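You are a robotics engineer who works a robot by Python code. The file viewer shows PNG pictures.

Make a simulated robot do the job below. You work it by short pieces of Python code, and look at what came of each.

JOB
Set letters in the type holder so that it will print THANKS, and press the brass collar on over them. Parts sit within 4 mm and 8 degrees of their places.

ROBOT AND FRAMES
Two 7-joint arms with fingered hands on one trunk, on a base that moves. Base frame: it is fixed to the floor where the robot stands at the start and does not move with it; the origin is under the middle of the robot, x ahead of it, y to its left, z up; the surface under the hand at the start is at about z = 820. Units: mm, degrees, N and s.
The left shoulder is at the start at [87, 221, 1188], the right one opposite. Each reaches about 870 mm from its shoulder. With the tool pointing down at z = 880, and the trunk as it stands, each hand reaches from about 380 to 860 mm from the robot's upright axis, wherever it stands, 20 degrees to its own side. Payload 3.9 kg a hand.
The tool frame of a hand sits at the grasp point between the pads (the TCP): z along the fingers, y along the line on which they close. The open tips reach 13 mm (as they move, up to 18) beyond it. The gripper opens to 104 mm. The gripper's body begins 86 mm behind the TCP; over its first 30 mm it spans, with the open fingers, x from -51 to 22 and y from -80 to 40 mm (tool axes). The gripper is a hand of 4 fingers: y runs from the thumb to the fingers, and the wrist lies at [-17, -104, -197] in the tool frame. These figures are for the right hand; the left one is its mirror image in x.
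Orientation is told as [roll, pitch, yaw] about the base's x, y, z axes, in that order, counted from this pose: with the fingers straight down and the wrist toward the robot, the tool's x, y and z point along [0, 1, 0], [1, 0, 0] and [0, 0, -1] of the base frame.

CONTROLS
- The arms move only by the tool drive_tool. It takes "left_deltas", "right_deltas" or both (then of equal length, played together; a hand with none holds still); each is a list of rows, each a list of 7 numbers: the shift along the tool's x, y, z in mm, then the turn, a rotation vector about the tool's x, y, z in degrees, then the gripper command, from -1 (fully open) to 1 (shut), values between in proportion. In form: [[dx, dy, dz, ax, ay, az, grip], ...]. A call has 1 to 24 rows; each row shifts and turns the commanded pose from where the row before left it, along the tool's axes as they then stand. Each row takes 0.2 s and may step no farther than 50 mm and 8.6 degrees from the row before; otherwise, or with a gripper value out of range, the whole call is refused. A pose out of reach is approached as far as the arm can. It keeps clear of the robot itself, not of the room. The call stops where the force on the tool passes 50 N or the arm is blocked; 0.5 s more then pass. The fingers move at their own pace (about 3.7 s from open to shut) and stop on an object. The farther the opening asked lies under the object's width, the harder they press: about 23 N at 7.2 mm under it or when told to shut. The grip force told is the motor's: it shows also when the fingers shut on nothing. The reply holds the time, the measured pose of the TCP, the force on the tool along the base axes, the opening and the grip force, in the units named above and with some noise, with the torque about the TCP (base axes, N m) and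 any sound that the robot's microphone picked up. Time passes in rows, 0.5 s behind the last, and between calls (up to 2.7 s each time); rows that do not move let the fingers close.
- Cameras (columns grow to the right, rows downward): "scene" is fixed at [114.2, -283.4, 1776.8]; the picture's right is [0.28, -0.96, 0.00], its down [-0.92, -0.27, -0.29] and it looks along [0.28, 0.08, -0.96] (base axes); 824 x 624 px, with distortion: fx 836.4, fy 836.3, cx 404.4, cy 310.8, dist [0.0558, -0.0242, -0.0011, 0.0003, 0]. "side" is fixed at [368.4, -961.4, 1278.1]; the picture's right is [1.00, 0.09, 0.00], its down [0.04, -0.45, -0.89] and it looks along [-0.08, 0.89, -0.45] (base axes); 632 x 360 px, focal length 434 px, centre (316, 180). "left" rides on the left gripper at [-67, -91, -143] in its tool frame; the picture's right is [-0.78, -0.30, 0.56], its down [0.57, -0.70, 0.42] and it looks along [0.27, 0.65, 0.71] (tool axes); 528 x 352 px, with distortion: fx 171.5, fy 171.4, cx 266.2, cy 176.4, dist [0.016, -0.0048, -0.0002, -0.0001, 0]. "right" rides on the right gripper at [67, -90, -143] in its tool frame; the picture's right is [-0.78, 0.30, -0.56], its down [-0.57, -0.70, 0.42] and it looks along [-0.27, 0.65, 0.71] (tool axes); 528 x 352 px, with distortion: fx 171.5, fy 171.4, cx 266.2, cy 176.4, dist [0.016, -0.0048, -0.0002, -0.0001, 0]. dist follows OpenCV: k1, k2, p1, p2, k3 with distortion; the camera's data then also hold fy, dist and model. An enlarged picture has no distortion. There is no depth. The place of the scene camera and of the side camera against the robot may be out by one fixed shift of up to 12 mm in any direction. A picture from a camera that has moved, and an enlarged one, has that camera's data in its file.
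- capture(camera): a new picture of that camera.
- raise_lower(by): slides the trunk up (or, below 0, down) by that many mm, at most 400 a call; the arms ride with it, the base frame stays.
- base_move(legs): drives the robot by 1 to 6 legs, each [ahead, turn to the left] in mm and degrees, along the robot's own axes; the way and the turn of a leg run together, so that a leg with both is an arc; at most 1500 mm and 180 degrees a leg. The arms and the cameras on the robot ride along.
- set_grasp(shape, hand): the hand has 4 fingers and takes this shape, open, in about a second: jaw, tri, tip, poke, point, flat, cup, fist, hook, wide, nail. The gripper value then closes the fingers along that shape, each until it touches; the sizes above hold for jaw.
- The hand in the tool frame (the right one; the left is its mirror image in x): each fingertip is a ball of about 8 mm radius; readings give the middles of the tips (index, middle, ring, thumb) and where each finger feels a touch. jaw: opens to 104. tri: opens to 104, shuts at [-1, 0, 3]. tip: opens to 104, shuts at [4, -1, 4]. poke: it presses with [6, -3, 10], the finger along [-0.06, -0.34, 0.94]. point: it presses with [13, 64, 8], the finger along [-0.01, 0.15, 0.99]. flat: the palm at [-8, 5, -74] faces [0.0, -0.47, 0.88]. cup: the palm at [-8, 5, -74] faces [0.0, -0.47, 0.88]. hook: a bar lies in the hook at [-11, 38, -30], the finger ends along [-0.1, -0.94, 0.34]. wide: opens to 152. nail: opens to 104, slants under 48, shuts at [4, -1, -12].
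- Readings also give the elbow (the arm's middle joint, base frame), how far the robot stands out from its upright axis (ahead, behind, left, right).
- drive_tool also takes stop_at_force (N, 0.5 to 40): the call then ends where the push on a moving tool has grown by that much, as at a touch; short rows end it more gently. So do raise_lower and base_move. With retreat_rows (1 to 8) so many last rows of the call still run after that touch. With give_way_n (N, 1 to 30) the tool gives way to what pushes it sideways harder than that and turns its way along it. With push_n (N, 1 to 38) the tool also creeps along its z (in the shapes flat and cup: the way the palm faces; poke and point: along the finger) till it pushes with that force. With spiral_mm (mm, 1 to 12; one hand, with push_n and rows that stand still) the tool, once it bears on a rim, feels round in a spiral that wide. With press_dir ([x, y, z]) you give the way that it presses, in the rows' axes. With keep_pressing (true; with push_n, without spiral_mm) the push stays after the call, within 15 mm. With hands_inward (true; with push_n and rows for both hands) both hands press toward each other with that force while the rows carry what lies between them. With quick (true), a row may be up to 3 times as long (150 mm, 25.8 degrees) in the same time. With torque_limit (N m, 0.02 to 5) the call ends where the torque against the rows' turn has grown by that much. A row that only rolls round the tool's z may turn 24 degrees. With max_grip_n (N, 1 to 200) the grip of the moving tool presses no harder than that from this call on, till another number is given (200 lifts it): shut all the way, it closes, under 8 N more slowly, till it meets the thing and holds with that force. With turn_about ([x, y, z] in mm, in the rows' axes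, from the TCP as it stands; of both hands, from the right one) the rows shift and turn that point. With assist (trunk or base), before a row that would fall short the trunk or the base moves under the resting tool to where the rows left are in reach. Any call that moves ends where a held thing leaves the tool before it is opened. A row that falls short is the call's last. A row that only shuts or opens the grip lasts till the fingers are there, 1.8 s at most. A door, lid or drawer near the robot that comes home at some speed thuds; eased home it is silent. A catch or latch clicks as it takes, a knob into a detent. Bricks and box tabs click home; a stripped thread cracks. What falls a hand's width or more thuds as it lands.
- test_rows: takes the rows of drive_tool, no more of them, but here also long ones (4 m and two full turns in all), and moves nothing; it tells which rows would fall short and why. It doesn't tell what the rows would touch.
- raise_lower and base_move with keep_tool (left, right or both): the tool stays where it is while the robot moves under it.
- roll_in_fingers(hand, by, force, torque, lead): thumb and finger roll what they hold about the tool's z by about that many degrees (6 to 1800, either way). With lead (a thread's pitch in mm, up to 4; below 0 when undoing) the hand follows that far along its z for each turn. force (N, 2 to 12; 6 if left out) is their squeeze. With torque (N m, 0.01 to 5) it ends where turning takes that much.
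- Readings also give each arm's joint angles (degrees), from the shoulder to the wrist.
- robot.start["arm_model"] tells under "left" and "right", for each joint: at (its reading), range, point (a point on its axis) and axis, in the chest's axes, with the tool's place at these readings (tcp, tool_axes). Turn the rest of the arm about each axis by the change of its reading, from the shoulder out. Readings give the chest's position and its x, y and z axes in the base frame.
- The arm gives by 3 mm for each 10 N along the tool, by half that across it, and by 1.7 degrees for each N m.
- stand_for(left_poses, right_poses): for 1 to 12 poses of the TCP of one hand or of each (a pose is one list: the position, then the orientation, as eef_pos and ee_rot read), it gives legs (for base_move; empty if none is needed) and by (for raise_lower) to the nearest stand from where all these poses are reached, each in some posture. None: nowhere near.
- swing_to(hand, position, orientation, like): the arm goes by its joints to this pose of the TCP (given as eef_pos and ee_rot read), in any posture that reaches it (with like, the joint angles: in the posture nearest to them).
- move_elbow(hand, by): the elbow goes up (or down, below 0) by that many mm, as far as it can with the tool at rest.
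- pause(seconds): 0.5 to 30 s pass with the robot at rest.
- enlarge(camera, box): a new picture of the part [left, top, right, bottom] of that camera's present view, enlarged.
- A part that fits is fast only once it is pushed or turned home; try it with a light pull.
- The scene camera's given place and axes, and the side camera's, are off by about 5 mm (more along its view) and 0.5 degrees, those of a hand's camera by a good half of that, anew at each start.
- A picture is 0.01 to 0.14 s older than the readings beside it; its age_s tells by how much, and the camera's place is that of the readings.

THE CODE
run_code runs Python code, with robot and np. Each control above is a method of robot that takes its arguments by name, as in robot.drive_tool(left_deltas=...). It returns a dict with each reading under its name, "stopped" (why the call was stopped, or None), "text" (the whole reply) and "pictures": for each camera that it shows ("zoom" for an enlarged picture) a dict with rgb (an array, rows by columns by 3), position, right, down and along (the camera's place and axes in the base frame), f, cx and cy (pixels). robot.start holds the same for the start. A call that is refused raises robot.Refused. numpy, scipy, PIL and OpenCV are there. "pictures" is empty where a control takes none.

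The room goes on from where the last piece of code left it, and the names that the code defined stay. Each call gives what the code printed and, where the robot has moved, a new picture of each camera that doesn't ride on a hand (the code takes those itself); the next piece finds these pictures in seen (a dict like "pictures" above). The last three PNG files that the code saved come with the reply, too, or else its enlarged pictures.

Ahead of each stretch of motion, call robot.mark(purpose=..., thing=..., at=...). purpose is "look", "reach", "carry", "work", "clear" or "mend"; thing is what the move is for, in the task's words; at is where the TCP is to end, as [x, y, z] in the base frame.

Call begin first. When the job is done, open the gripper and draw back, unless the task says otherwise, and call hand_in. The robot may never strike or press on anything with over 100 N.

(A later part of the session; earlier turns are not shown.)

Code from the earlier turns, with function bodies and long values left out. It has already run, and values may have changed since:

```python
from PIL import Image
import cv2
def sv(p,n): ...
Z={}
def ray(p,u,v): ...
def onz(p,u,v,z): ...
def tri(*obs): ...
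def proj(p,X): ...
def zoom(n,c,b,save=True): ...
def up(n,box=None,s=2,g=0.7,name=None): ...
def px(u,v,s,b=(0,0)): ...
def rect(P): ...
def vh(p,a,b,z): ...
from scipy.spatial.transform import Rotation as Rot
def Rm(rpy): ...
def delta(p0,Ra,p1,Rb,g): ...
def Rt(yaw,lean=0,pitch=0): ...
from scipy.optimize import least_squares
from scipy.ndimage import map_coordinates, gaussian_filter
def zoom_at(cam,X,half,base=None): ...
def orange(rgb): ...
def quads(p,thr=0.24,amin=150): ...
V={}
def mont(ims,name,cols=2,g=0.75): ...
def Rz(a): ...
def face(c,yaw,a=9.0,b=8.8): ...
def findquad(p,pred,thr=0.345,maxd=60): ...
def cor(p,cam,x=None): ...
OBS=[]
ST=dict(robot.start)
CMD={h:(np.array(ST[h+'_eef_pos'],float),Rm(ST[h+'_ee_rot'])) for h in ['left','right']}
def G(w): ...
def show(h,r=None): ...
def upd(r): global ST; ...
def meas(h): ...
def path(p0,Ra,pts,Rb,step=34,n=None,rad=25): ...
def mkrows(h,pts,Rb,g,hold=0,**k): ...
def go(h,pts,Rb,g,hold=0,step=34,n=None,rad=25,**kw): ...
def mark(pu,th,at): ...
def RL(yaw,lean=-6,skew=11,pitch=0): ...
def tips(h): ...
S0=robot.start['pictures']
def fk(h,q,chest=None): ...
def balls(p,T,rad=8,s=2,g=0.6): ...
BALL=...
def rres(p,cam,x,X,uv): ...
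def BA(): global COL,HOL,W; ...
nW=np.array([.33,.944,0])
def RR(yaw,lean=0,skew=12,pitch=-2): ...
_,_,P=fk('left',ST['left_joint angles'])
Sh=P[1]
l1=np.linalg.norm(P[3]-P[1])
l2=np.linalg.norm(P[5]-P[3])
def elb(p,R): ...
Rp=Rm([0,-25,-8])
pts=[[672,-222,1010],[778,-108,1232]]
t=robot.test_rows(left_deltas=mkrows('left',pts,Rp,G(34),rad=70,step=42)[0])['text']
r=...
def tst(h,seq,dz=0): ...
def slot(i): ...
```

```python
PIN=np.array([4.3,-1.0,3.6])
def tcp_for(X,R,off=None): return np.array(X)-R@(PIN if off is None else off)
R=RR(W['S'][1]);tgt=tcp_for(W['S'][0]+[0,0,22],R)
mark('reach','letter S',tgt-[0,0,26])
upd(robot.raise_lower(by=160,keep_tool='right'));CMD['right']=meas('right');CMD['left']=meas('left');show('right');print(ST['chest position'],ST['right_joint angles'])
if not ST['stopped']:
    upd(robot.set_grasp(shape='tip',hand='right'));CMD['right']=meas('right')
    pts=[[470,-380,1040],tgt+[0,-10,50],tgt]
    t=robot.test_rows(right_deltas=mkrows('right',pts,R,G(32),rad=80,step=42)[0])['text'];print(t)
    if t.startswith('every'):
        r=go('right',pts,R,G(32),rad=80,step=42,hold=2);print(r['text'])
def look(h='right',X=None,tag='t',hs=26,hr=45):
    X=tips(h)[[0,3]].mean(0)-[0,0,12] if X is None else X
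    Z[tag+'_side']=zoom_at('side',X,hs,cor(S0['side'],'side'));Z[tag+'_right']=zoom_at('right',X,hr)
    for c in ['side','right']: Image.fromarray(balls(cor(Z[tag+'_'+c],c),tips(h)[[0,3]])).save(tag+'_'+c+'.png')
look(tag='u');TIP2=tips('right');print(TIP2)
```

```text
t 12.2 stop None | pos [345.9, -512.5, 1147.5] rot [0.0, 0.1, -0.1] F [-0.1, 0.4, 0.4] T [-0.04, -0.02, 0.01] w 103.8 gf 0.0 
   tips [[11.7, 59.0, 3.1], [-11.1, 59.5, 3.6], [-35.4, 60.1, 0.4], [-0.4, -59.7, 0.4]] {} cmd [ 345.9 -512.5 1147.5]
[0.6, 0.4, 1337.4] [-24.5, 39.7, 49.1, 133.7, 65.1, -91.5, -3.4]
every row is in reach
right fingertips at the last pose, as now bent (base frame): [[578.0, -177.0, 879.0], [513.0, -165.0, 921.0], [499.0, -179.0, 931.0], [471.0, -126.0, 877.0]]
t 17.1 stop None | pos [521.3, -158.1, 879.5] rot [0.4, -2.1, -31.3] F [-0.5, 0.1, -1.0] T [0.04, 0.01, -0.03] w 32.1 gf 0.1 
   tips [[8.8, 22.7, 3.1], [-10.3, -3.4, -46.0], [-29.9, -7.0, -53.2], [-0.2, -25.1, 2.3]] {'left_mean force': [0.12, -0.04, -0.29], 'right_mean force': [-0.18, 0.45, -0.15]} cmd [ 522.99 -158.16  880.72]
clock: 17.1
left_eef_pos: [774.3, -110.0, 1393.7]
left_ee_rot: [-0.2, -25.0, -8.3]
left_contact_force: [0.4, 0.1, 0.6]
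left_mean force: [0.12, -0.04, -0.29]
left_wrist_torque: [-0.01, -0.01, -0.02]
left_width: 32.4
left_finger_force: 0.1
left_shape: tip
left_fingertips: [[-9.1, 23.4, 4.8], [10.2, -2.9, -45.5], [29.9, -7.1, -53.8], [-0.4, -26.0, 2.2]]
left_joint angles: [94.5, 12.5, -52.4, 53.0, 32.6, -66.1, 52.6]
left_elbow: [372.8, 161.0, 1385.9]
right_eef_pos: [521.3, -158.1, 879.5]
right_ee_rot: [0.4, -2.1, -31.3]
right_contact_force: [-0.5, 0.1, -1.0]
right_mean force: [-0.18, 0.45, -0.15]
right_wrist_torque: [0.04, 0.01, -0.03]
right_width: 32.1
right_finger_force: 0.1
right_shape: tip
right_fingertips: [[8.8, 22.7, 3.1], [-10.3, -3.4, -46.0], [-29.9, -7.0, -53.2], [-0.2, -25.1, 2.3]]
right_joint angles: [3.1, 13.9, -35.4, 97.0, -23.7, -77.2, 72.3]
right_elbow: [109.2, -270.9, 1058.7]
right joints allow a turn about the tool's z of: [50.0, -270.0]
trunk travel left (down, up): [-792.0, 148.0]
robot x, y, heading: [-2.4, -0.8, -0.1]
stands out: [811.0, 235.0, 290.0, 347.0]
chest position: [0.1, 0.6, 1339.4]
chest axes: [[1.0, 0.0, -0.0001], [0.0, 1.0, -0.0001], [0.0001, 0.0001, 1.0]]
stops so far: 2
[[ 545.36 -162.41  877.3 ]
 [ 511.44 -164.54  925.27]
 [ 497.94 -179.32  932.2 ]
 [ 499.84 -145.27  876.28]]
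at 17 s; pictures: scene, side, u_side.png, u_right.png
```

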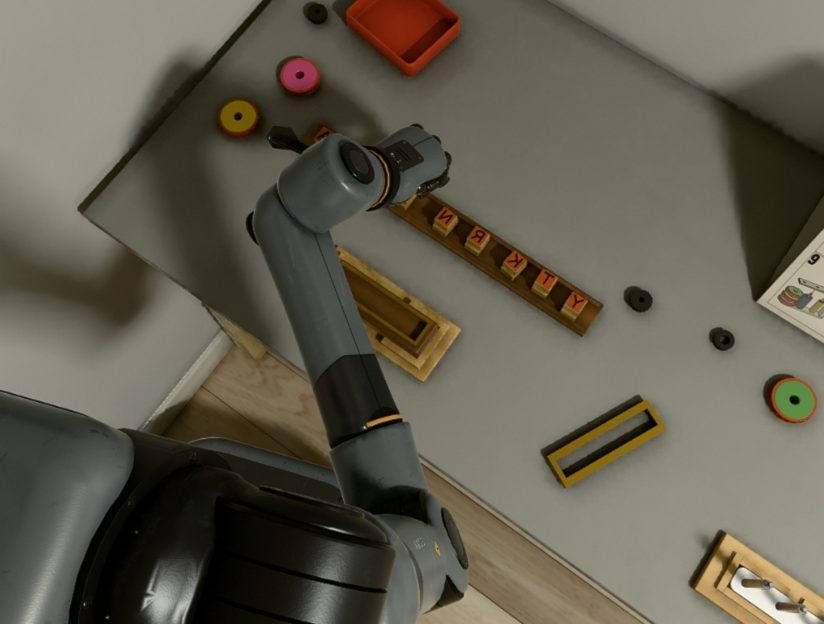

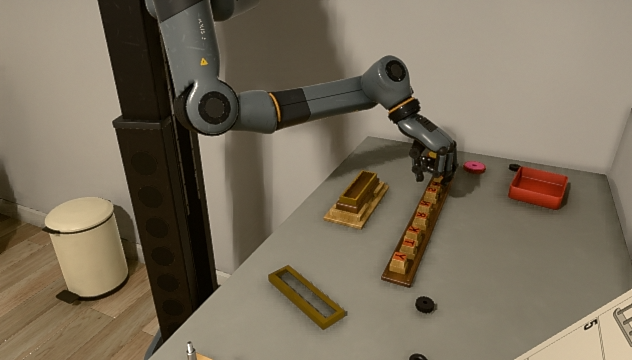

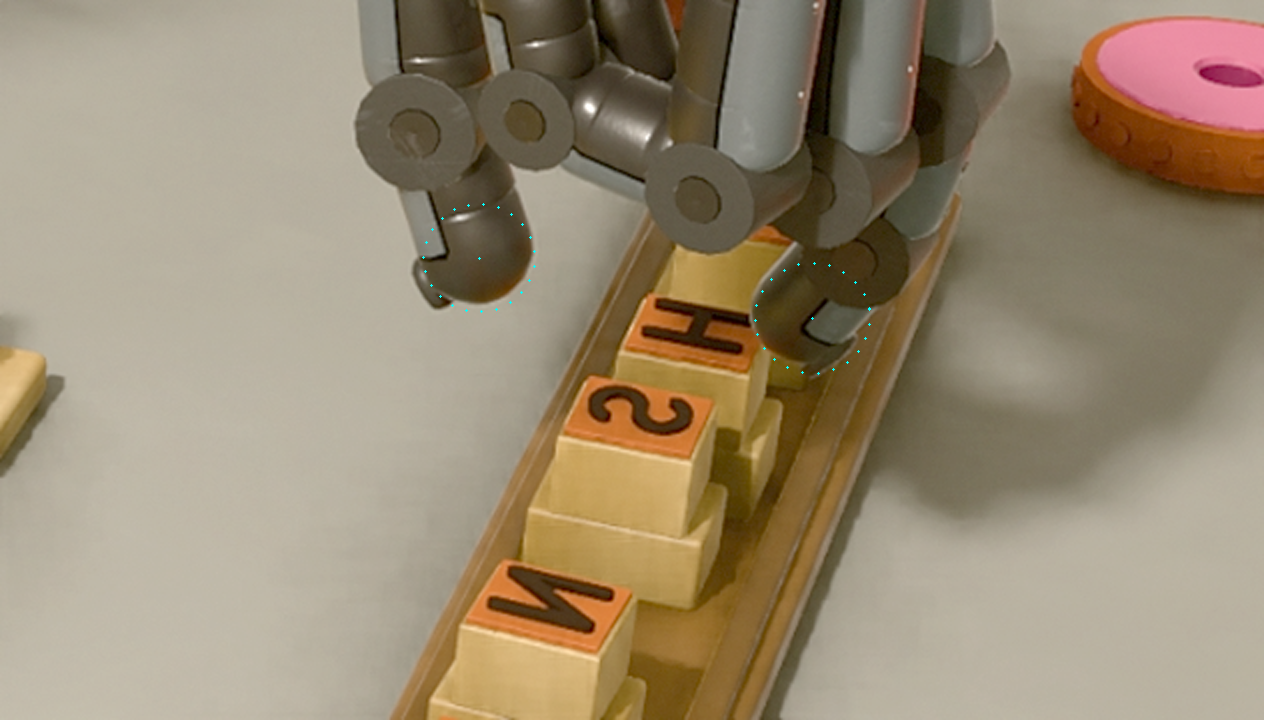

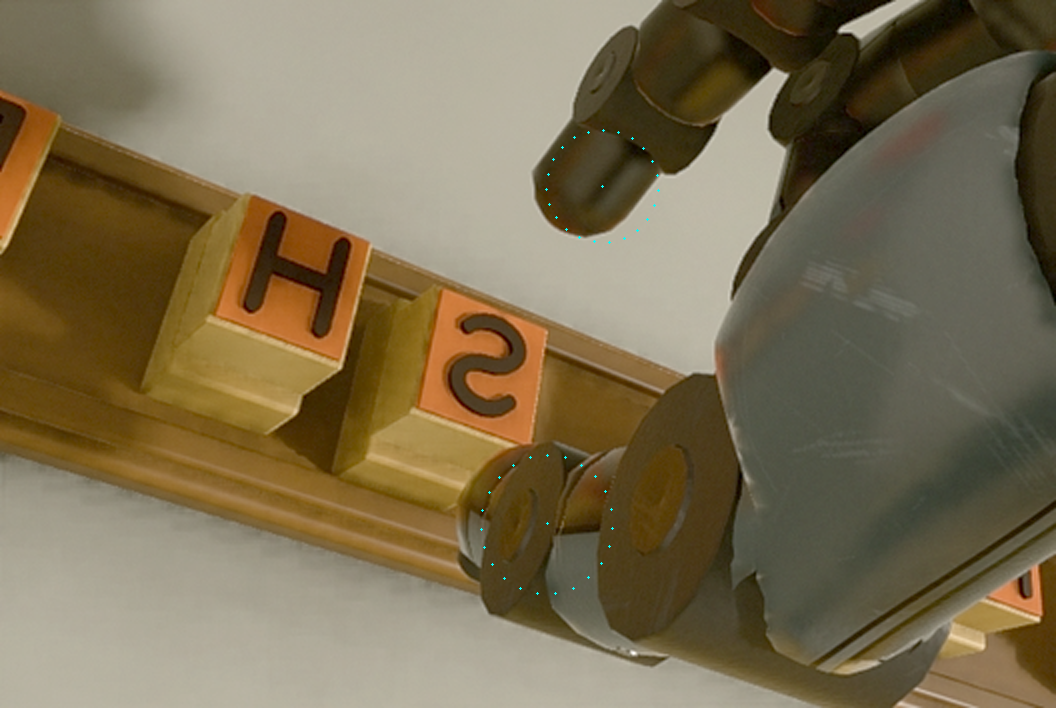

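```python
BALL+=[('side',Z['u_side'],TIP2[0],px(806,312,2)),('side',Z['u_side'],TIP2[3],px(479,249,2)),('right',Z['u_right'],TIP2[0],px(586,185,2)),('right',Z['u_right'],TIP2[3],px(521,515,2))]
base=robot.capture(camera='right')['pictures']['right']
for g in ['A','E','HS']:
    p=V[('right',2,g)]=zoom_at('right',np.mean([W[k][0] for k in g],0),30,base)
    for k in g:
        q=findquad(p,proj(cor(p,'right'),face(*W[k])))
        if q is not None:
            OBS.append(('right',2,k,p,q)); r=rect([onz(cor(p,'right'),*a,W[k][0][2]) for a in q]); print(k,r['c']-W[k][0],r['sides'],round(r['ang'].mean()-360,1))
BA()
pm,Rq=meas('right');print('cam in tool',Rq.T@(base['position']-pm),Rq.T@base['along'])
Z['rh2']=zoom_at('right',HOL[:3],70,base);mont([base['rgb'],Z['rh2']['rgb']],'m')
```

```text
A [0.83 0.64 0.  ] [18.45 18.19 18.38 18.17] -19.6
E [0.94 0.78 0.  ] [18.34 17.87 18.39 18.  ] -19.6
H [1.08 1.27 0.  ] [18.24 17.98 18.2  17.94] -19.7
S [1.2  1.64 0.  ] [18.23 18.04 18.18 18.03] -19.5
side 0 H [ 0.08 -0.36]
side 0 N [ 0.22 -0.51]
right 0 E [0.42 0.19]
right 0 H [0.28 0.35]
right 0 N [0.09 0.41]
right 0 R [0.4 0.3]
right 0 K [ 0.25 -0.18]
left 1 K [ 0.27 -0.2 ]
ball side [[-0.11  1.03]]
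ball side [[-0.06 -0.74]]
ball right [[-0.89  1.05]]
ball right [[-0.99 -1.08]]
ball left [[0.19 0.2 ]]
ball left [[-1.24  0.23]]
ball scene [[ 0.4  -0.13]]
ball side [[0.59 0.41]]
ball side [[-0.08  0.83]]
ball right [[ 0.34 -0.71]]
ball right [[ 1.19 -0.13]]
rect scene [-0.01  0.21  0.16 -0.08 -0.01 -0.19  0.03  0.05]
rect side [-0.11  0.05 -0.04 -0.09  0.2   0.26 -0.05 -0.  ]
rect right [-0.03 -0.26 -1.23 -0.57  0.65  0.97]
rect scene [ 0.04  0.03 -0.04 -0.04  0.23 -0.01 -0.05  0.1 ]
rect side [-0.2   0.14  0.13 -0.17  0.01  0.02 -0.16  0.06]
rect right [-0.1  -0.14  0.09 -0.01  0.21  0.08 -0.34 -0.27]
{'scene': array([ -2.5 ,  -0.22, -15.59,  -0.18,  -0.42,   0.33]), 'side': array([-7.84, -4.26, -0.21, -0.19,  0.01, -0.02]), 'left': array([-2.12,  1.63, -0.65, -0.11, -0.11,  0.19]), 'right': array([ 1.74, -1.41, -1.45, -0.17,  0.11,  0.12])}
{'A': (array([568.03, -39.88, 854.9 ]), np.float64(-19.16783498474452)), 'E': (array([552.67, -83.06, 854.9 ]), np.float64(-19.164876042305686)), 'H': (array([ 537.24, -126.42,  854.9 ]), np.float64(-19.077682560751665)), 'S': (array([ 524.6 , -154.58,  854.9 ]), np.float64(-19.229498293741432)), 'N': (array([ 503.97, -212.62,  854.9 ]), np.float64(-22.742291636832437)), 'R': (array([ 491.  , -256.35,  854.9 ]), np.float64(-19.365215951468006)), 'K': (array([ 472.35, -306.63,  854.9 ]), np.float64(-27.216571565354016)), 'T': (array([ 459.91, -347.41,  854.9 ]), np.float64(-18.479927366429216)), 'Y': (array([ 441.49, -387.03,  854.9 ]), np.float64(-19.24434893103549))}
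[ 374.92 -166.7   867.69  -19.57   17.19   64.89] [ 295.61 -459.67  833.7    45.19   19.74   67.29]
cam in tool [  67.59  -90.72 -141.25] [-0.27  0.65  0.71]
at 17 s; pictures: m.png
```

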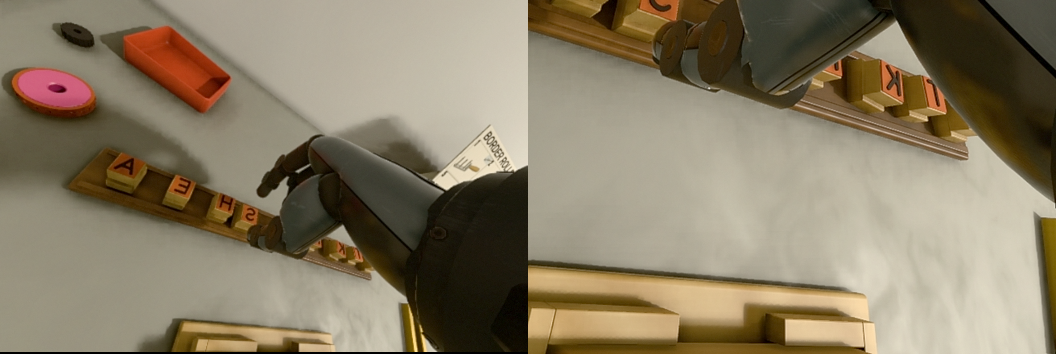

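```python
cs,cr=cor(Z['u_side'],'side'),cor(Z['u_right'],'right')
ti=tri((cs,*px(806,312,2)),(cr,*px(586,185,2)));tt=tri((cs,*px(479,249,2)),(cr,*px(521,515,2)));print(ti,tt)
def fitface(views,c,yaw,tilt=False,a=9.05,b=8.9,z=None):
    obs=[]
    for p in views:
        q=findquad(p,proj(p,face(c,yaw)))
        if q is not None: obs.append((p,q))
    if not obs: print('no face');return None
    def mdl(x):
        R=Rz(x[3])@Rot.from_rotvec([x[4],x[5],0],degrees=True).as_matrix()
        return x[:3]+face([0,0,0],0,a,b)@R.T
    def f(x):
        X=mdl(x);res=[((proj(p,X)-q)*(((X-p['position'])@p['along'])/p['f'])[:,None]).ravel()/(.1 if np.linalg.norm(p['position']-c)<400 else .3) for p,q in obs]
        return np.r_[np.concatenate(res),x[4:6]/(10 if tilt else .01),(x[2]-(c[2] if z is None else z))/(5 if z is None else .01)]
    s=least_squares(f,np.r_[c,yaw,0,0],loss='soft_l1');return s.x,len(obs),round(float(np.sqrt(np.mean(s.fun**2))),2)
fs=fitface([cs,cr],*W['S']);print(fs)
mid=(ti[0]+tt[0])/2;d=ti[0]-tt[0];print(mid,np.degrees(np.arctan2(d[1],d[0])),d)
def camB(p): return np.c_[p['right'],p['down'],p['along']]
MIDC=camB(cr).T@(mid-cr['position']);print(MIDC)
mv=fs[0][:3]-[0,0,4.0]-mid;print(mv)
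if np.linalg.norm(mv[:2])<4:
    pm=meas('right')[0]
    r=go('right',[CMD['right'][0]+mv],None,G(32),n=4,stop_at_force=6);print(meas('right')[0]-pm)
    look(X=W['S'][0],hs=22,hr=32)
```

```text
(array([ 544.7 , -161.84,  877.36]), [np.float64(0.17331389388682447), np.float64(0.17331389388691953)]) (array([ 499.93, -143.79,  876.45]), [np.float64(0.15313654448148975), np.float64(0.15313654448156216)])
(array([ 524.82, -154.46,  854.94,  -19.56,   -0.  ,   -0.  ]), 2, 0.81)
[ 522.32 -152.81  876.9 ] -21.956200291507944 [ 44.77 -18.05   0.91]
[ -7.33  35.4  178.33]
[  2.51  -1.65 -25.96]
t 18.7 stop None | pos [523.9, -158.9, 853.6] rot [0.3, -1.9, -31.3] F [-0.6, 0.4, 0.1] T [-0.02, -0.02, 0.01] w 32.1 gf 0.1 
   tips [[8.8, 22.7, 3.1], [-10.3, -3.4, -46.0], [-29.9, -7.0, -53.2], [-0.2, -25.1, 2.3]] {} cmd [ 525.5  -159.81  854.76]
[  2.6  -0.8 -25.9]
at 19 s; pictures: scene, side, t_side.png, t_right.png
```

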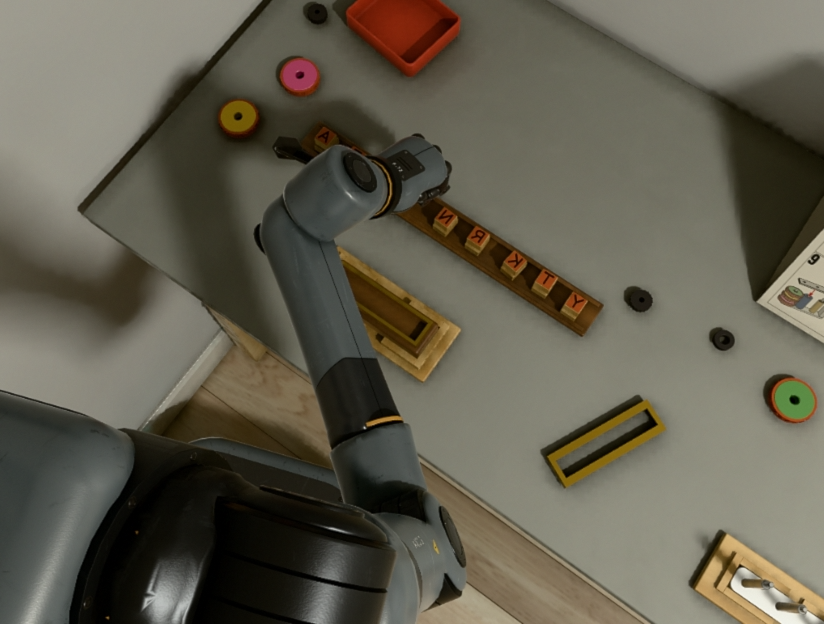

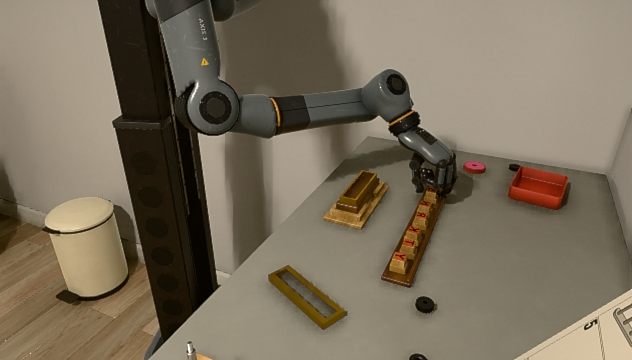

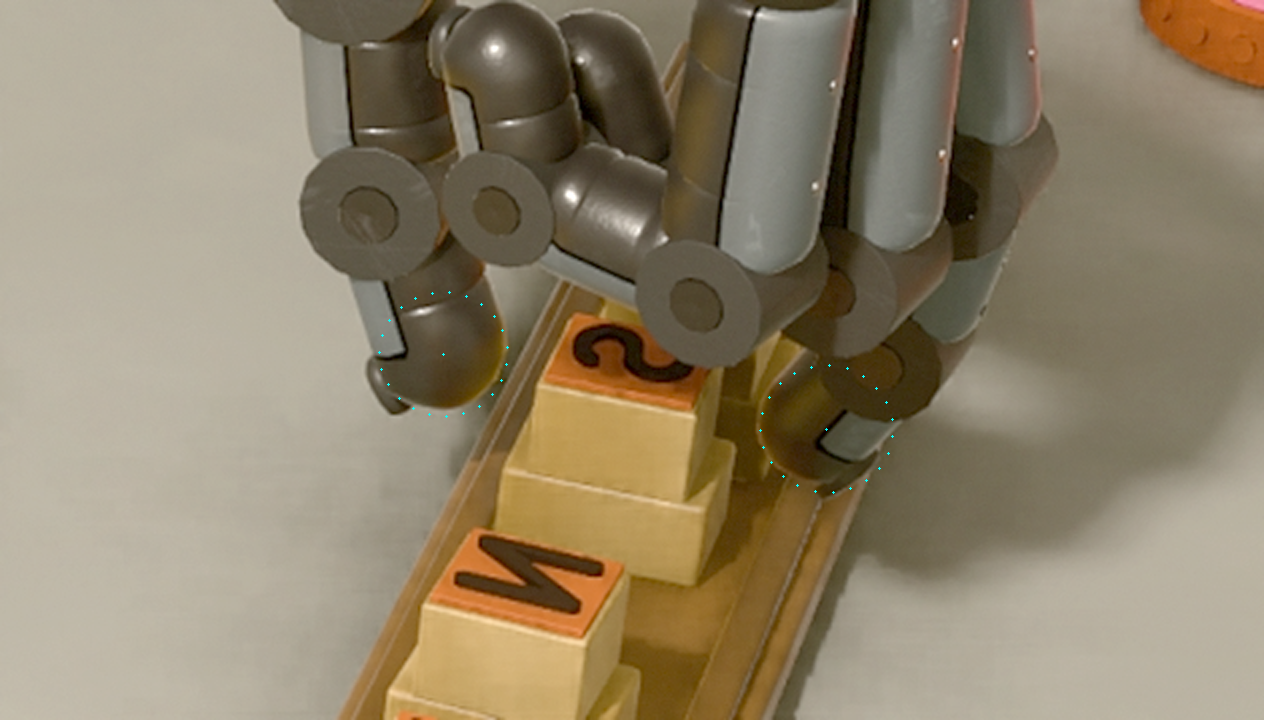

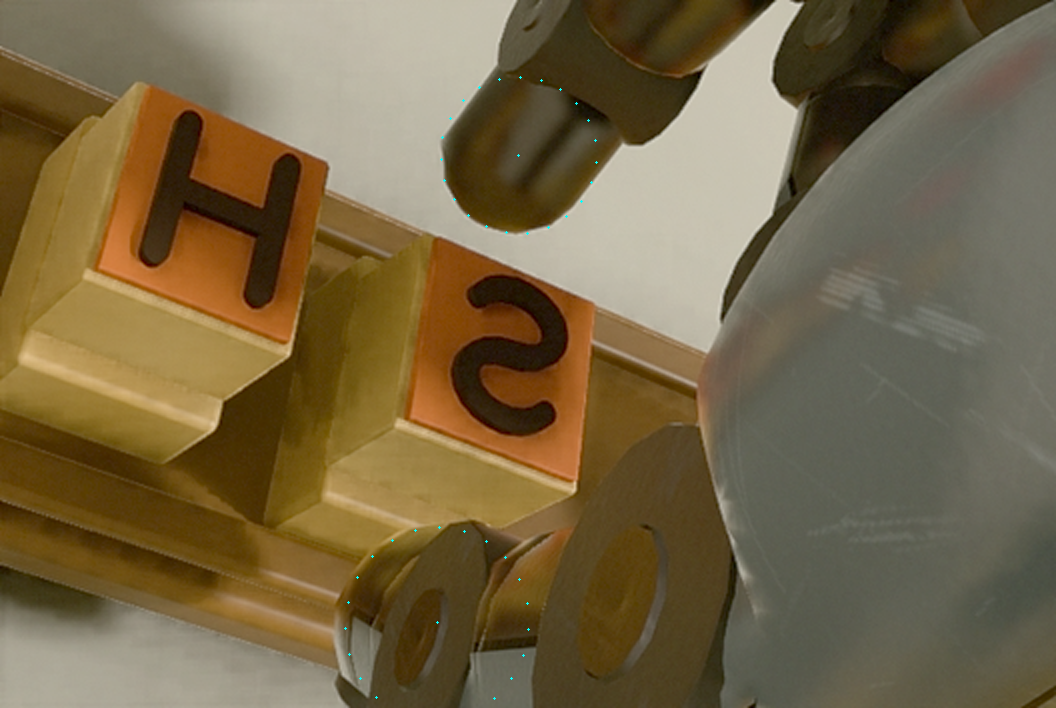

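```python
def grip(h,g,n=1,**kw):
    r=robot.drive_tool(**{h+'_deltas':[[0,0,0,0,0,0,g]]*n},**kw);upd(r)
    if r['stopped']: CMD[h]=meas(h)
    show(h);return r
cr=cor(Z['t_right'],'right');print('before',fitface([cr],*W['S']),cr['position']+camB(cr)@MIDC)
r=grip('right',1,max_grip_n=10);print(r['text'])
look(X=W['S'][0],hs=22,hr=32)
cr=cor(Z['t_right'],'right');print('after',fitface([cr],*W['S']),fitface([cr],*W['S'],tilt=True),fitface([cr],*W['H'],tilt=True))
```

```text
before (array([ 523.83, -152.19,  858.06,  -19.43,   -0.  ,    0.  ]), 1, 0.46) [ 524.86 -153.52  851.45]
t 20.3 stop None | pos [525.3, -158.0, 852.6] rot [0.5, -2.0, -31.4] F [0.9, 1.0, 0.3] T [-0.03, -0.01, -0.02] w 14.6 gf 9.5 
   tips [[7.8, 11.9, 3.9], [-11.3, -2.9, -51.2], [-30.2, -7.8, -60.1], [-1.0, -17.4, 3.5]] {'left_mean force': [0.0, -0.09, -0.25], 'right_mean force': [0.53, -0.02, 0.23], 'right_touch': [[6.5, 7.0, 3.7], None, None, [-0.1, -12.5, 2.1]]} cmd [ 525.5  -159.81  854.76]
clock: 20.3
left_eef_pos: [774.6, -110.0, 1393.5]
left_ee_rot: [-0.2, -25.0, -8.3]
left_contact_force: [0.0, -0.2, -0.2]
left_mean force: [0.0, -0.09, -0.25]
left_wrist_torque: [0.01, -0.04, 0.03]
left_width: 32.4
left_finger_force: 0.1
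left_shape: tip
left_fingertips: [[-9.1, 23.4, 4.8], [10.2, -2.9, -45.5], [29.9, -7.1, -53.8], [-0.4, -26.0, 2.2]]
left_joint angles: [94.5, 12.5, -52.4, 53.0, 32.7, -66.1, 52.5]
left_elbow: [372.8, 161.0, 1385.9]
right_eef_pos: [525.3, -158.0, 852.6]
right_ee_rot: [0.5, -2.0, -31.4]
right_contact_force: [0.9, 1.0, 0.3]
right_mean force: [0.53, -0.02, 0.23]
right_wrist_torque: [-0.03, -0.01, -0.02]
right_width: 14.6
right_finger_force: 9.5
right_shape: tip
right_fingertips: [[7.8, 11.9, 3.9], [-11.3, -2.9, -51.2], [-30.2, -7.8, -60.1], [-1.0, -17.4, 3.5]]
right_touch: [[6.5, 7.0, 3.7], -, -, [-0.1, -12.5, 2.1]]
right_joint angles: [3.4, 13.6, -35.8, 92.2, -24.4, -73.3, 74.5]
right_elbow: [109.5, -275.1, 1054.8]
right joints allow a turn about the tool's z of: [50.0, -260.0]
trunk travel left (down, up): [-792.0, 148.0]
robot x, y, heading: [-2.4, -0.8, -0.1]
stands out: [811.0, 235.0, 290.0, 346.0]
chest position: [0.3, 0.4, 1339.4]
chest axes: [[1.0, 0.0001, -0.0003], [-0.0001, 1.0, 0.0001], [0.0003, -0.0001, 1.0]]
stops so far: 2
after (array([ 520.64, -147.8 ,  864.46,  -18.51,    0.  ,    0.  ]), 1, 18.31) (array([ 514.77, -135.24,  880.12,  -17.6 ,   11.47,    9.14]), 1, 21.01) (array([ 535.89, -124.38,  858.38,  -19.82,   -0.06,    0.34]), 1, 0.29)
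at 20 s; pictures: scene, side, t_side.png, t_right.png
```

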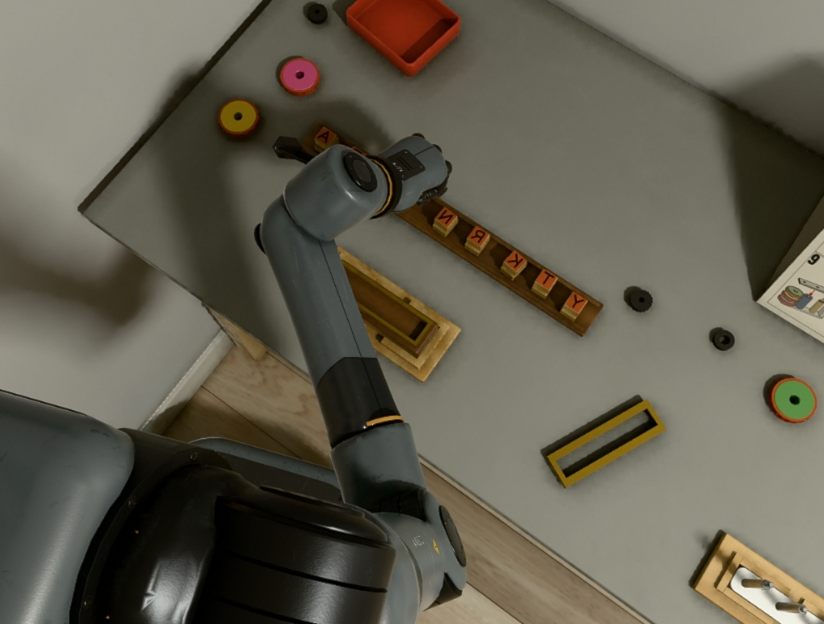

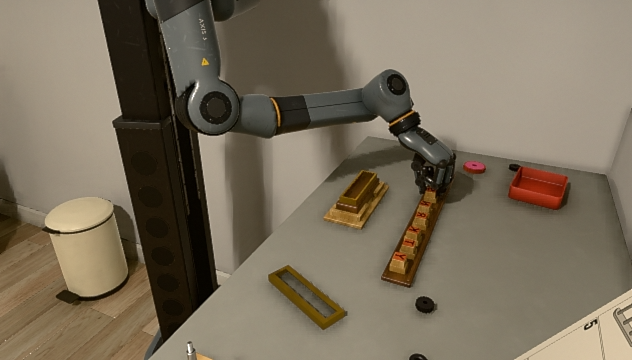

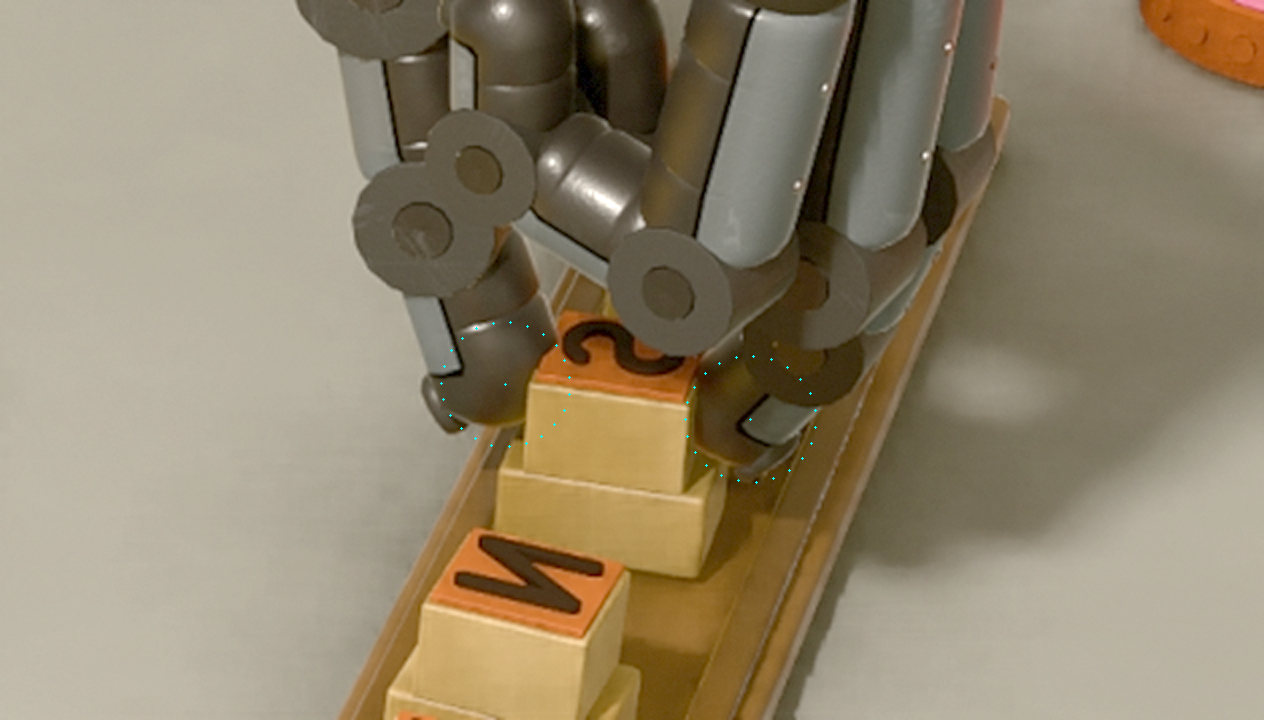

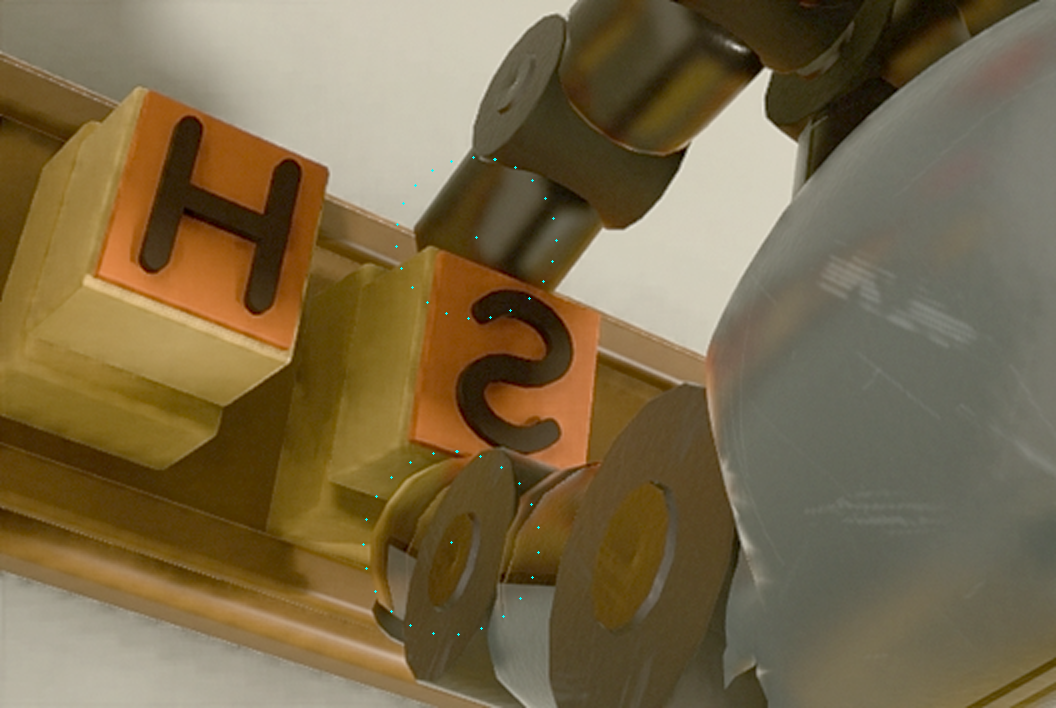

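```python
DIM=dict(hx=9.8,hy=9.7,fx=12.8,rub=0.7,hh=13.0,fh=11.2,rx=9.2,ry=9.1)
def letter_boxes(D=None):
    D=D or DIM;z1=-D['rub'];z2=z1-D['hh'];z3=z2-D['fh']
    return [((-D['rx'],-D['ry'],z1),(D['rx'],D['ry'],0)),((-D['hx'],-D['hy'],z2),(D['hx'],D['hy'],z1)),((-D['fx'],-D['hy'],z3),(D['fx'],D['hy'],z2))]
def ring(a,b,z): 
    c=[(a,b,z),(-a,b,z),(-a,-b,z),(a,-b,z)];return [(c[i],c[(i+1)%4]) for i in range(4)]
def verts(a,b,z0,z1): return [((sa*a,sb*b,z0),(sa*a,sb*b,z1)) for sa in(1,-1) for sb in(1,-1)]
def letter_edges(D=None):
    D=D or DIM;z1=-D['rub'];z2=z1-D['hh'];z3=z2-D['fh'];e=.15
    E=ring(D['rx'],D['ry'],-D['rub']/2)+verts(D['hx']-e,D['hy']-e,z1,z2)+verts(D['fx']-e,D['hy']-e,z2,z3)+ring(D['fx']-e,D['hy']-e,z3+e)+ring(D['fx']-e,D['hy']-e,z2-e)
    return np.array(E,float)
def hit(o,X,boxes,eps=.45):
    d=o-X;d/=np.linalg.norm(d,axis=1)[:,None];h=np.zeros(len(X),bool)
    for lo,hi in boxes:
        lo=np.array(lo)+eps;hi=np.array(hi)-eps
        if (hi<=lo).any(): continue
        t1=(lo-X)/d;t2=(hi-X)/d;tn=np.minimum(t1,t2).max(1);tf=np.maximum(t1,t2).min(1);h|=(tf>np.maximum(tn,0))
    return h
def feat(p):
    if '_f' not in p:
        im=gaussian_filter(p['rgb'].astype(float),(.8,.8,0))+12
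        p['_f']=np.stack([np.log(im.sum(2)),2.2*np.log(im[...,0]/im[...,1]),.8*np.log(im[...,1]/im[...,2])],2)
    return p['_f']
def samples(E,sp=1.2):
    I=[];T=[]
    for i,(a,b) in enumerate(E):
        l=np.linalg.norm(b-a);n=max(2,int(l/sp));t=np.linspace(1.2/l,1-1.2/l,n);I+=[i]*n;T+=list(t)
    return np.array(I),np.array(T)[:,None]
def match(p,X,Dr,rmm,gmin=.025):
    uv=proj(p,X);t=proj(p,X+Dr*.5)-uv;t/=np.linalg.norm(t,axis=1)[:,None]+1e-9;n=np.c_[-t[:,1],t[:,0]]
    sc=((X-p['position'])@p['along'])/p['f'];r=max(2.5,rmm/np.median(sc));s=np.arange(-r,r+.01,.25)
    Q=uv[:,None]+n[:,None]*s[None,:,None];F=feat(p);H,Wd=F.shape[:2]
    v=np.stack([map_coordinates(F[...,c],[Q[...,1],Q[...,0]],order=1,mode='nearest') for c in range(3)],2)
    g=np.linalg.norm(gaussian_filter(v,(0,2,0),order=(0,1,0),mode='nearest'),axis=2)*4
    j=(g*np.exp(-.5*(s/r/.8)**2)).argmax(1);gm=g[np.arange(len(j)),j]
    ok=(gm>gmin)&(j>0)&(j<len(s)-1)&(uv[:,0]>3)&(uv[:,1]>3)&(uv[:,0]<Wd-4)&(uv[:,1]<H-4)
    return uv+n*s[j][:,None],n,sc,ok
def fitobj(views,c,R,Ef,Bf,D=None,free=(),occ=None,prior=(5,5,5,8,8,8),ranges=(2,1.4,1,.6,.5),wts=None):
    D=dict(D or {});c=np.array(c,float);x=np.r_[np.zeros(6),[D[k] for k in free]];x0=x.copy()
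    def un(x):
        d=dict(D);d.update(zip(free,x[6:]));return c+x[:3],Rot.from_rotvec(x[3:6],degrees=True).as_matrix()@R,d
    I,T=samples(Ef(D or None))
    def pts(d): E=Ef(d or None);return E[I,0]*(1-T)+E[I,1]*T,E[I,1]-E[I,0]
    for rg in ranges:
        cc,Q,d=un(x);Xo,Do=pts(d);Do=Do/np.linalg.norm(Do,axis=1)[:,None];M=[]
        for vi,p in enumerate(views):
            X=cc+Xo@Q.T;vis=~hit(Q.T@(p['position']-cc),Xo,Bf(d or None))
            if occ: vis&=~occ(p,X)
            m,n,sc,ok=match(p,X,Do@Q.T,rg);ok&=vis;M.append((p,ok,m[ok],n[ok],sc[ok]*(wts[vi] if wts else 1)))
        def f(x):
            cc,Q,d=un(x);X=cc+pts(d)[0]@Q.T
            return np.r_[np.concatenate([((proj(p,X[ok])-m)*n).sum(1)*sc/.15 for p,ok,m,n,sc in M if ok.any()])]
        r0=f(x);w=1/np.sqrt(1+(r0*.15/(rg*.35))**2)
        for it in range(4):
            x=least_squares(lambda x:np.r_[f(x)*w*.5,x[:6]/prior,(x[6:]-x0[6:])/1.],x).x;r0=f(x);w=1/np.sqrt(1+(r0*.15/(rg*.3))**2)
    cc,Q,d=un(x);return dict(c=cc,R=Q,D=d,M=M,n=[int(m[1].sum()) for m in M],med=round(float(np.median(abs(r0))*.15),3),e=Rot.from_matrix(Q).as_euler('xyz',degrees=True),X=cc+pts(d)[0]@Q.T)
def pr(n,F): print(n,F['c'],F['e'],F['n'],F['med'])
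def draw(Fs,vi,name,s=2,g=.65):
    p=Fs[0]['M'][vi][0];im=(np.clip(p['rgb']/255*1.1,0,1)**g*255).astype(np.uint8);im=cv2.resize(im,None,fx=s,fy=s,interpolation=cv2.INTER_CUBIC)
    for F in Fs:
        p,ok=F['M'][vi][:2]
        for u,v in proj(p,F['X'][ok]): cv2.circle(im,(int(round((u+.5)*s-.5)),int(round((v+.5)*s-.5))),1,(0,80,255),-1)
    Image.fromarray(im).save(name+'.png')
def fing_occ(p,X,h='right'):
    pm,R=meas(h);T=np.array(ST[h+'_fingertips']);sp=[]
    for a,b,r0,r1 in [(T[3],T[3]+[0,-8,-22],8.8,10.5),(T[3]+[0,-8,-22],np.array([0,-28,-62.]),11,15),(T[0],T[0]+[1,18,-30],8,10),(np.array([-32,24,-26.]),np.array([-8,28,-26.]),10.5,10.5)]:
        sp+=[(pm+R@(a+(b-a)*t),r0+(r1-r0)*t) for t in np.linspace(0,1,7)]
    o=p['position'];d=X-o;L=np.linalg.norm(d,axis=1);d=d/L[:,None];out=np.zeros(len(X),bool)
    for c,r in sp:
        t=d@(c-o);dd=np.linalg.norm(np.cross(d,c-o),axis=1);out|=(dd<r)&(t-np.sqrt(np.maximum(0,r*r-dd*dd))<L)
    return out
# sizes from undisturbed letters
for k,vs in [('Y',[('side','KTY'),('scene','KTY'),('right','TY')]),('N',[('side','NR'),('scene','NR'),('right','NRK'),('left','NR')]),('S',[('side','AEHS'),('scene','HS'),('right','AEHS'),('left','AEHS')])]:
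    F=fitobj([cor(V[(c,0,g)],c) for c,g in vs],W[k][0]+[0,0,.3],Rz(W[k][1]),letter_edges,letter_boxes,DIM,free=('hx','hy','fx','hh','fh','rx','ry'),prior=(3,3,3,.1,.1,3),ranges=(1.2,.8,.6));pr(k,F);print({a:round(float(b),2) for a,b in F['D'].items()})
cs,cr=cor(Z['t_side'],'side'),cor(Z['t_right'],'right')
FH=fitobj([cr],W['H'][0]+[0,0,.3],Rz(W['H'][1]),letter_edges,letter_boxes,DIM,free=('hx','hy','fx','hh','fh','rx','ry'),prior=(3,3,.05,.1,.1,3));pr('H',FH);print({a:round(float(b),2) for a,b in FH['D'].items()})
F=fitobj([cs,cr],W['S'][0]+[-1.3,.4,.8],Rz(W['S'][1])@Rot.from_euler('y',-3,degrees=True).as_matrix(),letter_edges,letter_boxes,DIM,occ=fing_occ);pr('S',F);draw([F],0,'a');draw([F],1,'b')
```

```text
Y [ 441.59 -387.09  855.56] [  0.03  -0.03 -19.9 ] [183, 210, 194] 0.097
{'hx': 10.04, 'hy': 10.18, 'fx': 13.0, 'rub': 0.7, 'hh': 13.81, 'fh': 10.9, 'rx': 9.43, 'ry': 9.51}
N [ 504.03 -212.71  855.22] [  0.04   0.07 -23.05] [202, 194, 195, 210] 0.094
{'hx': 10.2, 'hy': 9.97, 'fx': 13.12, 'rub': 0.7, 'hh': 13.58, 'fh': 10.9, 'rx': 9.33, 'ry': 9.4}
S [ 524.58 -154.73  855.21] [ -0.07   0.01 -19.79] [209, 193, 197, 217] 0.116
{'hx': 10.14, 'hy': 10.17, 'fx': 13.07, 'rub': 0.7, 'hh': 12.68, 'fh': 11.31, 'rx': 9.39, 'ry': 9.55}
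H [ 537.45 -126.25  855.2 ] [  0.02  -0.   -19.13] [169] 0.039
{'hx': 10.33, 'hy': 9.96, 'fx': 12.87, 'rub': 0.7, 'hh': 13.38, 'fh': 12.01, 'rx': 9.45, 'ry': 9.32}
S [ 523.89 -154.04  855.58] [  1.41  -1.8  -18.56] [128, 128] 0.133
at 20 s; pictures: a.png, b.png
```

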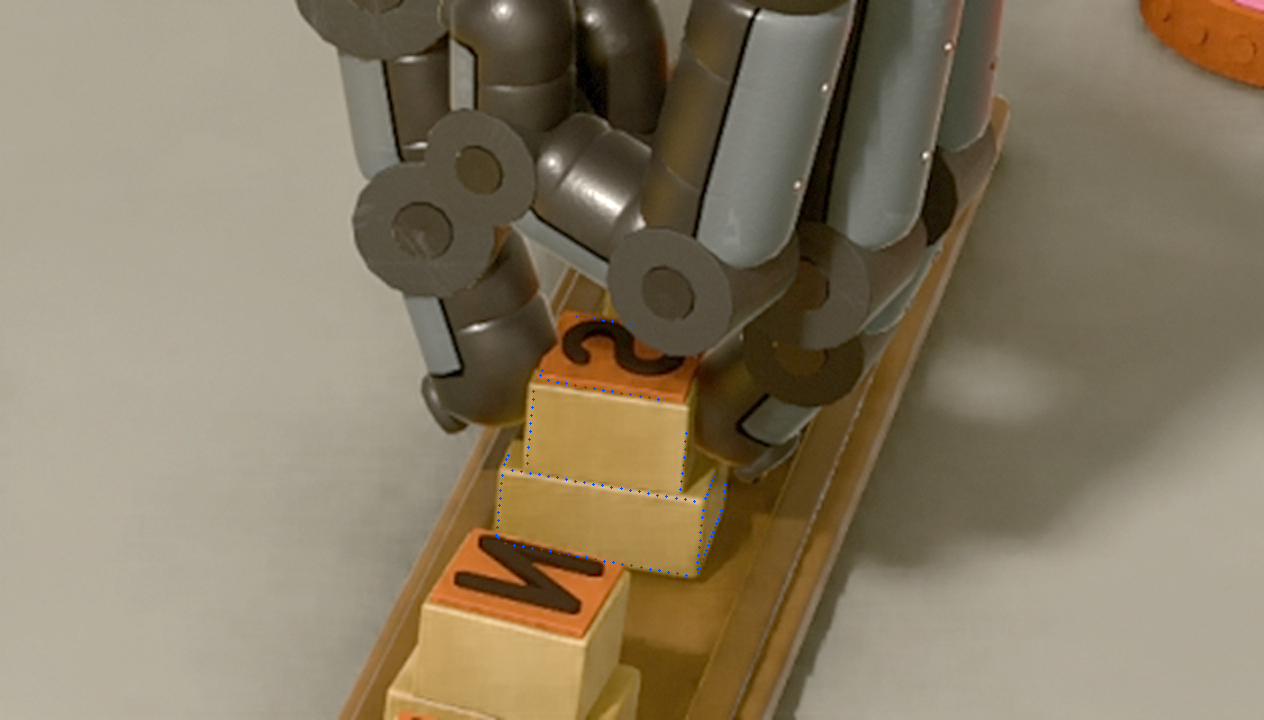

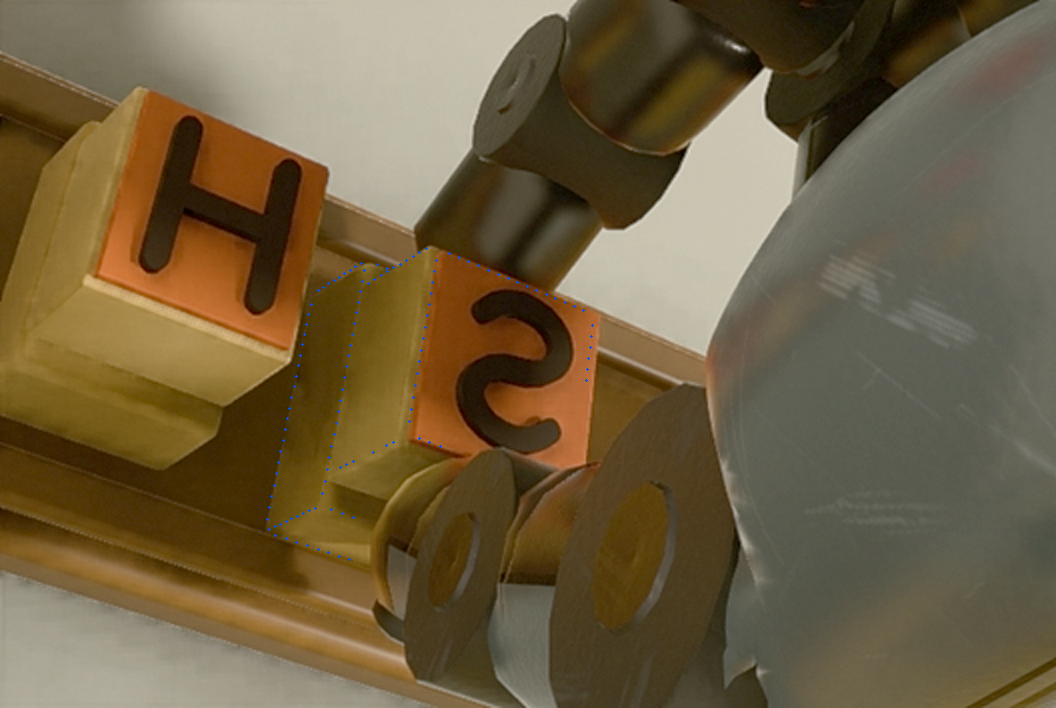

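```python
DIM.update(hx=10.1,hy=10.0,fx=13.0,hh=13.4,fh=11.1,rx=9.35,ry=9.35)
HD=dict(ox=17.2,oy=64.9,ix=13.9,iy=61.6,px=13.3,py=61.0,ch=1.2,dep=11.3,oh=11.7)
def holder_boxes(D=None):
    D=D or HD;a,b,i,j,h=D['ox'],D['oy'],D['ix'],D['iy'],D['oh']
    return [((i-.4,-b,-h-1),(a,b,0)),((-a,-b,-h-1),(-i+.4,b,0)),((-a,j-.4,-h-1),(a,b,0)),((-a,-b,-h-1),(a,-j+.4,0))]
def holder_edges(D=None):
    D=D or HD
    return np.array(ring(D['ox'],D['oy'],0)+ring(D['ix'],D['iy'],0)+ring(D['px'],D['py'],-D['ch'])+ring(D['ox'],D['oy'],-D['oh'])+verts(D['ox'],D['oy'],0,-D['oh']),float)
FH=fitobj([cor(Z['h6'],'scene'),cor(Z['sh6'],'side')],HOL[:3],Rz(HOL[3]),holder_edges,holder_boxes,HD,free=('ox','oy','ix','iy','px','py','ch','oh'),prior=(3,3,3,.1,.1,3),ranges=(.8,.5,.4));pr('hol',FH);print({a:round(float(b),2) for a,b in FH['D'].items()})
draw([FH],0,'a',s=2);draw([FH],1,'b')
F=fitobj([cs,cr],F['c'],F['R'],letter_edges,letter_boxes,DIM,occ=fing_occ);pr('S',F)
for v in [cs,cr]: pr('single',fitobj([v],F['c'],F['R'],letter_edges,letter_boxes,DIM,occ=fing_occ,prior=(1,1,1,8,8,8),ranges=(1,.6,.5)))
```

```text
hol [ 374.87 -166.52  867.85] [ -0.01  -0.07 -19.55] [932, 908] 0.042
{'ox': 17.43, 'oy': 65.04, 'ix': 14.07, 'iy': 61.09, 'px': 13.23, 'py': 60.83, 'ch': 1.46, 'dep': 11.3, 'oh': 12.09}
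S [ 523.5  -153.93  856.22] [  0.91  -2.71 -18.61] [129, 132] 0.081
single [ 523.51 -154.15  856.32] [  1.35  -2.61 -19.09] [131] 0.094
single [ 523.42 -153.78  856.44] [  1.08  -3.51 -17.63] [131] 0.077
at 20 s; pictures: a.png, b.png
```

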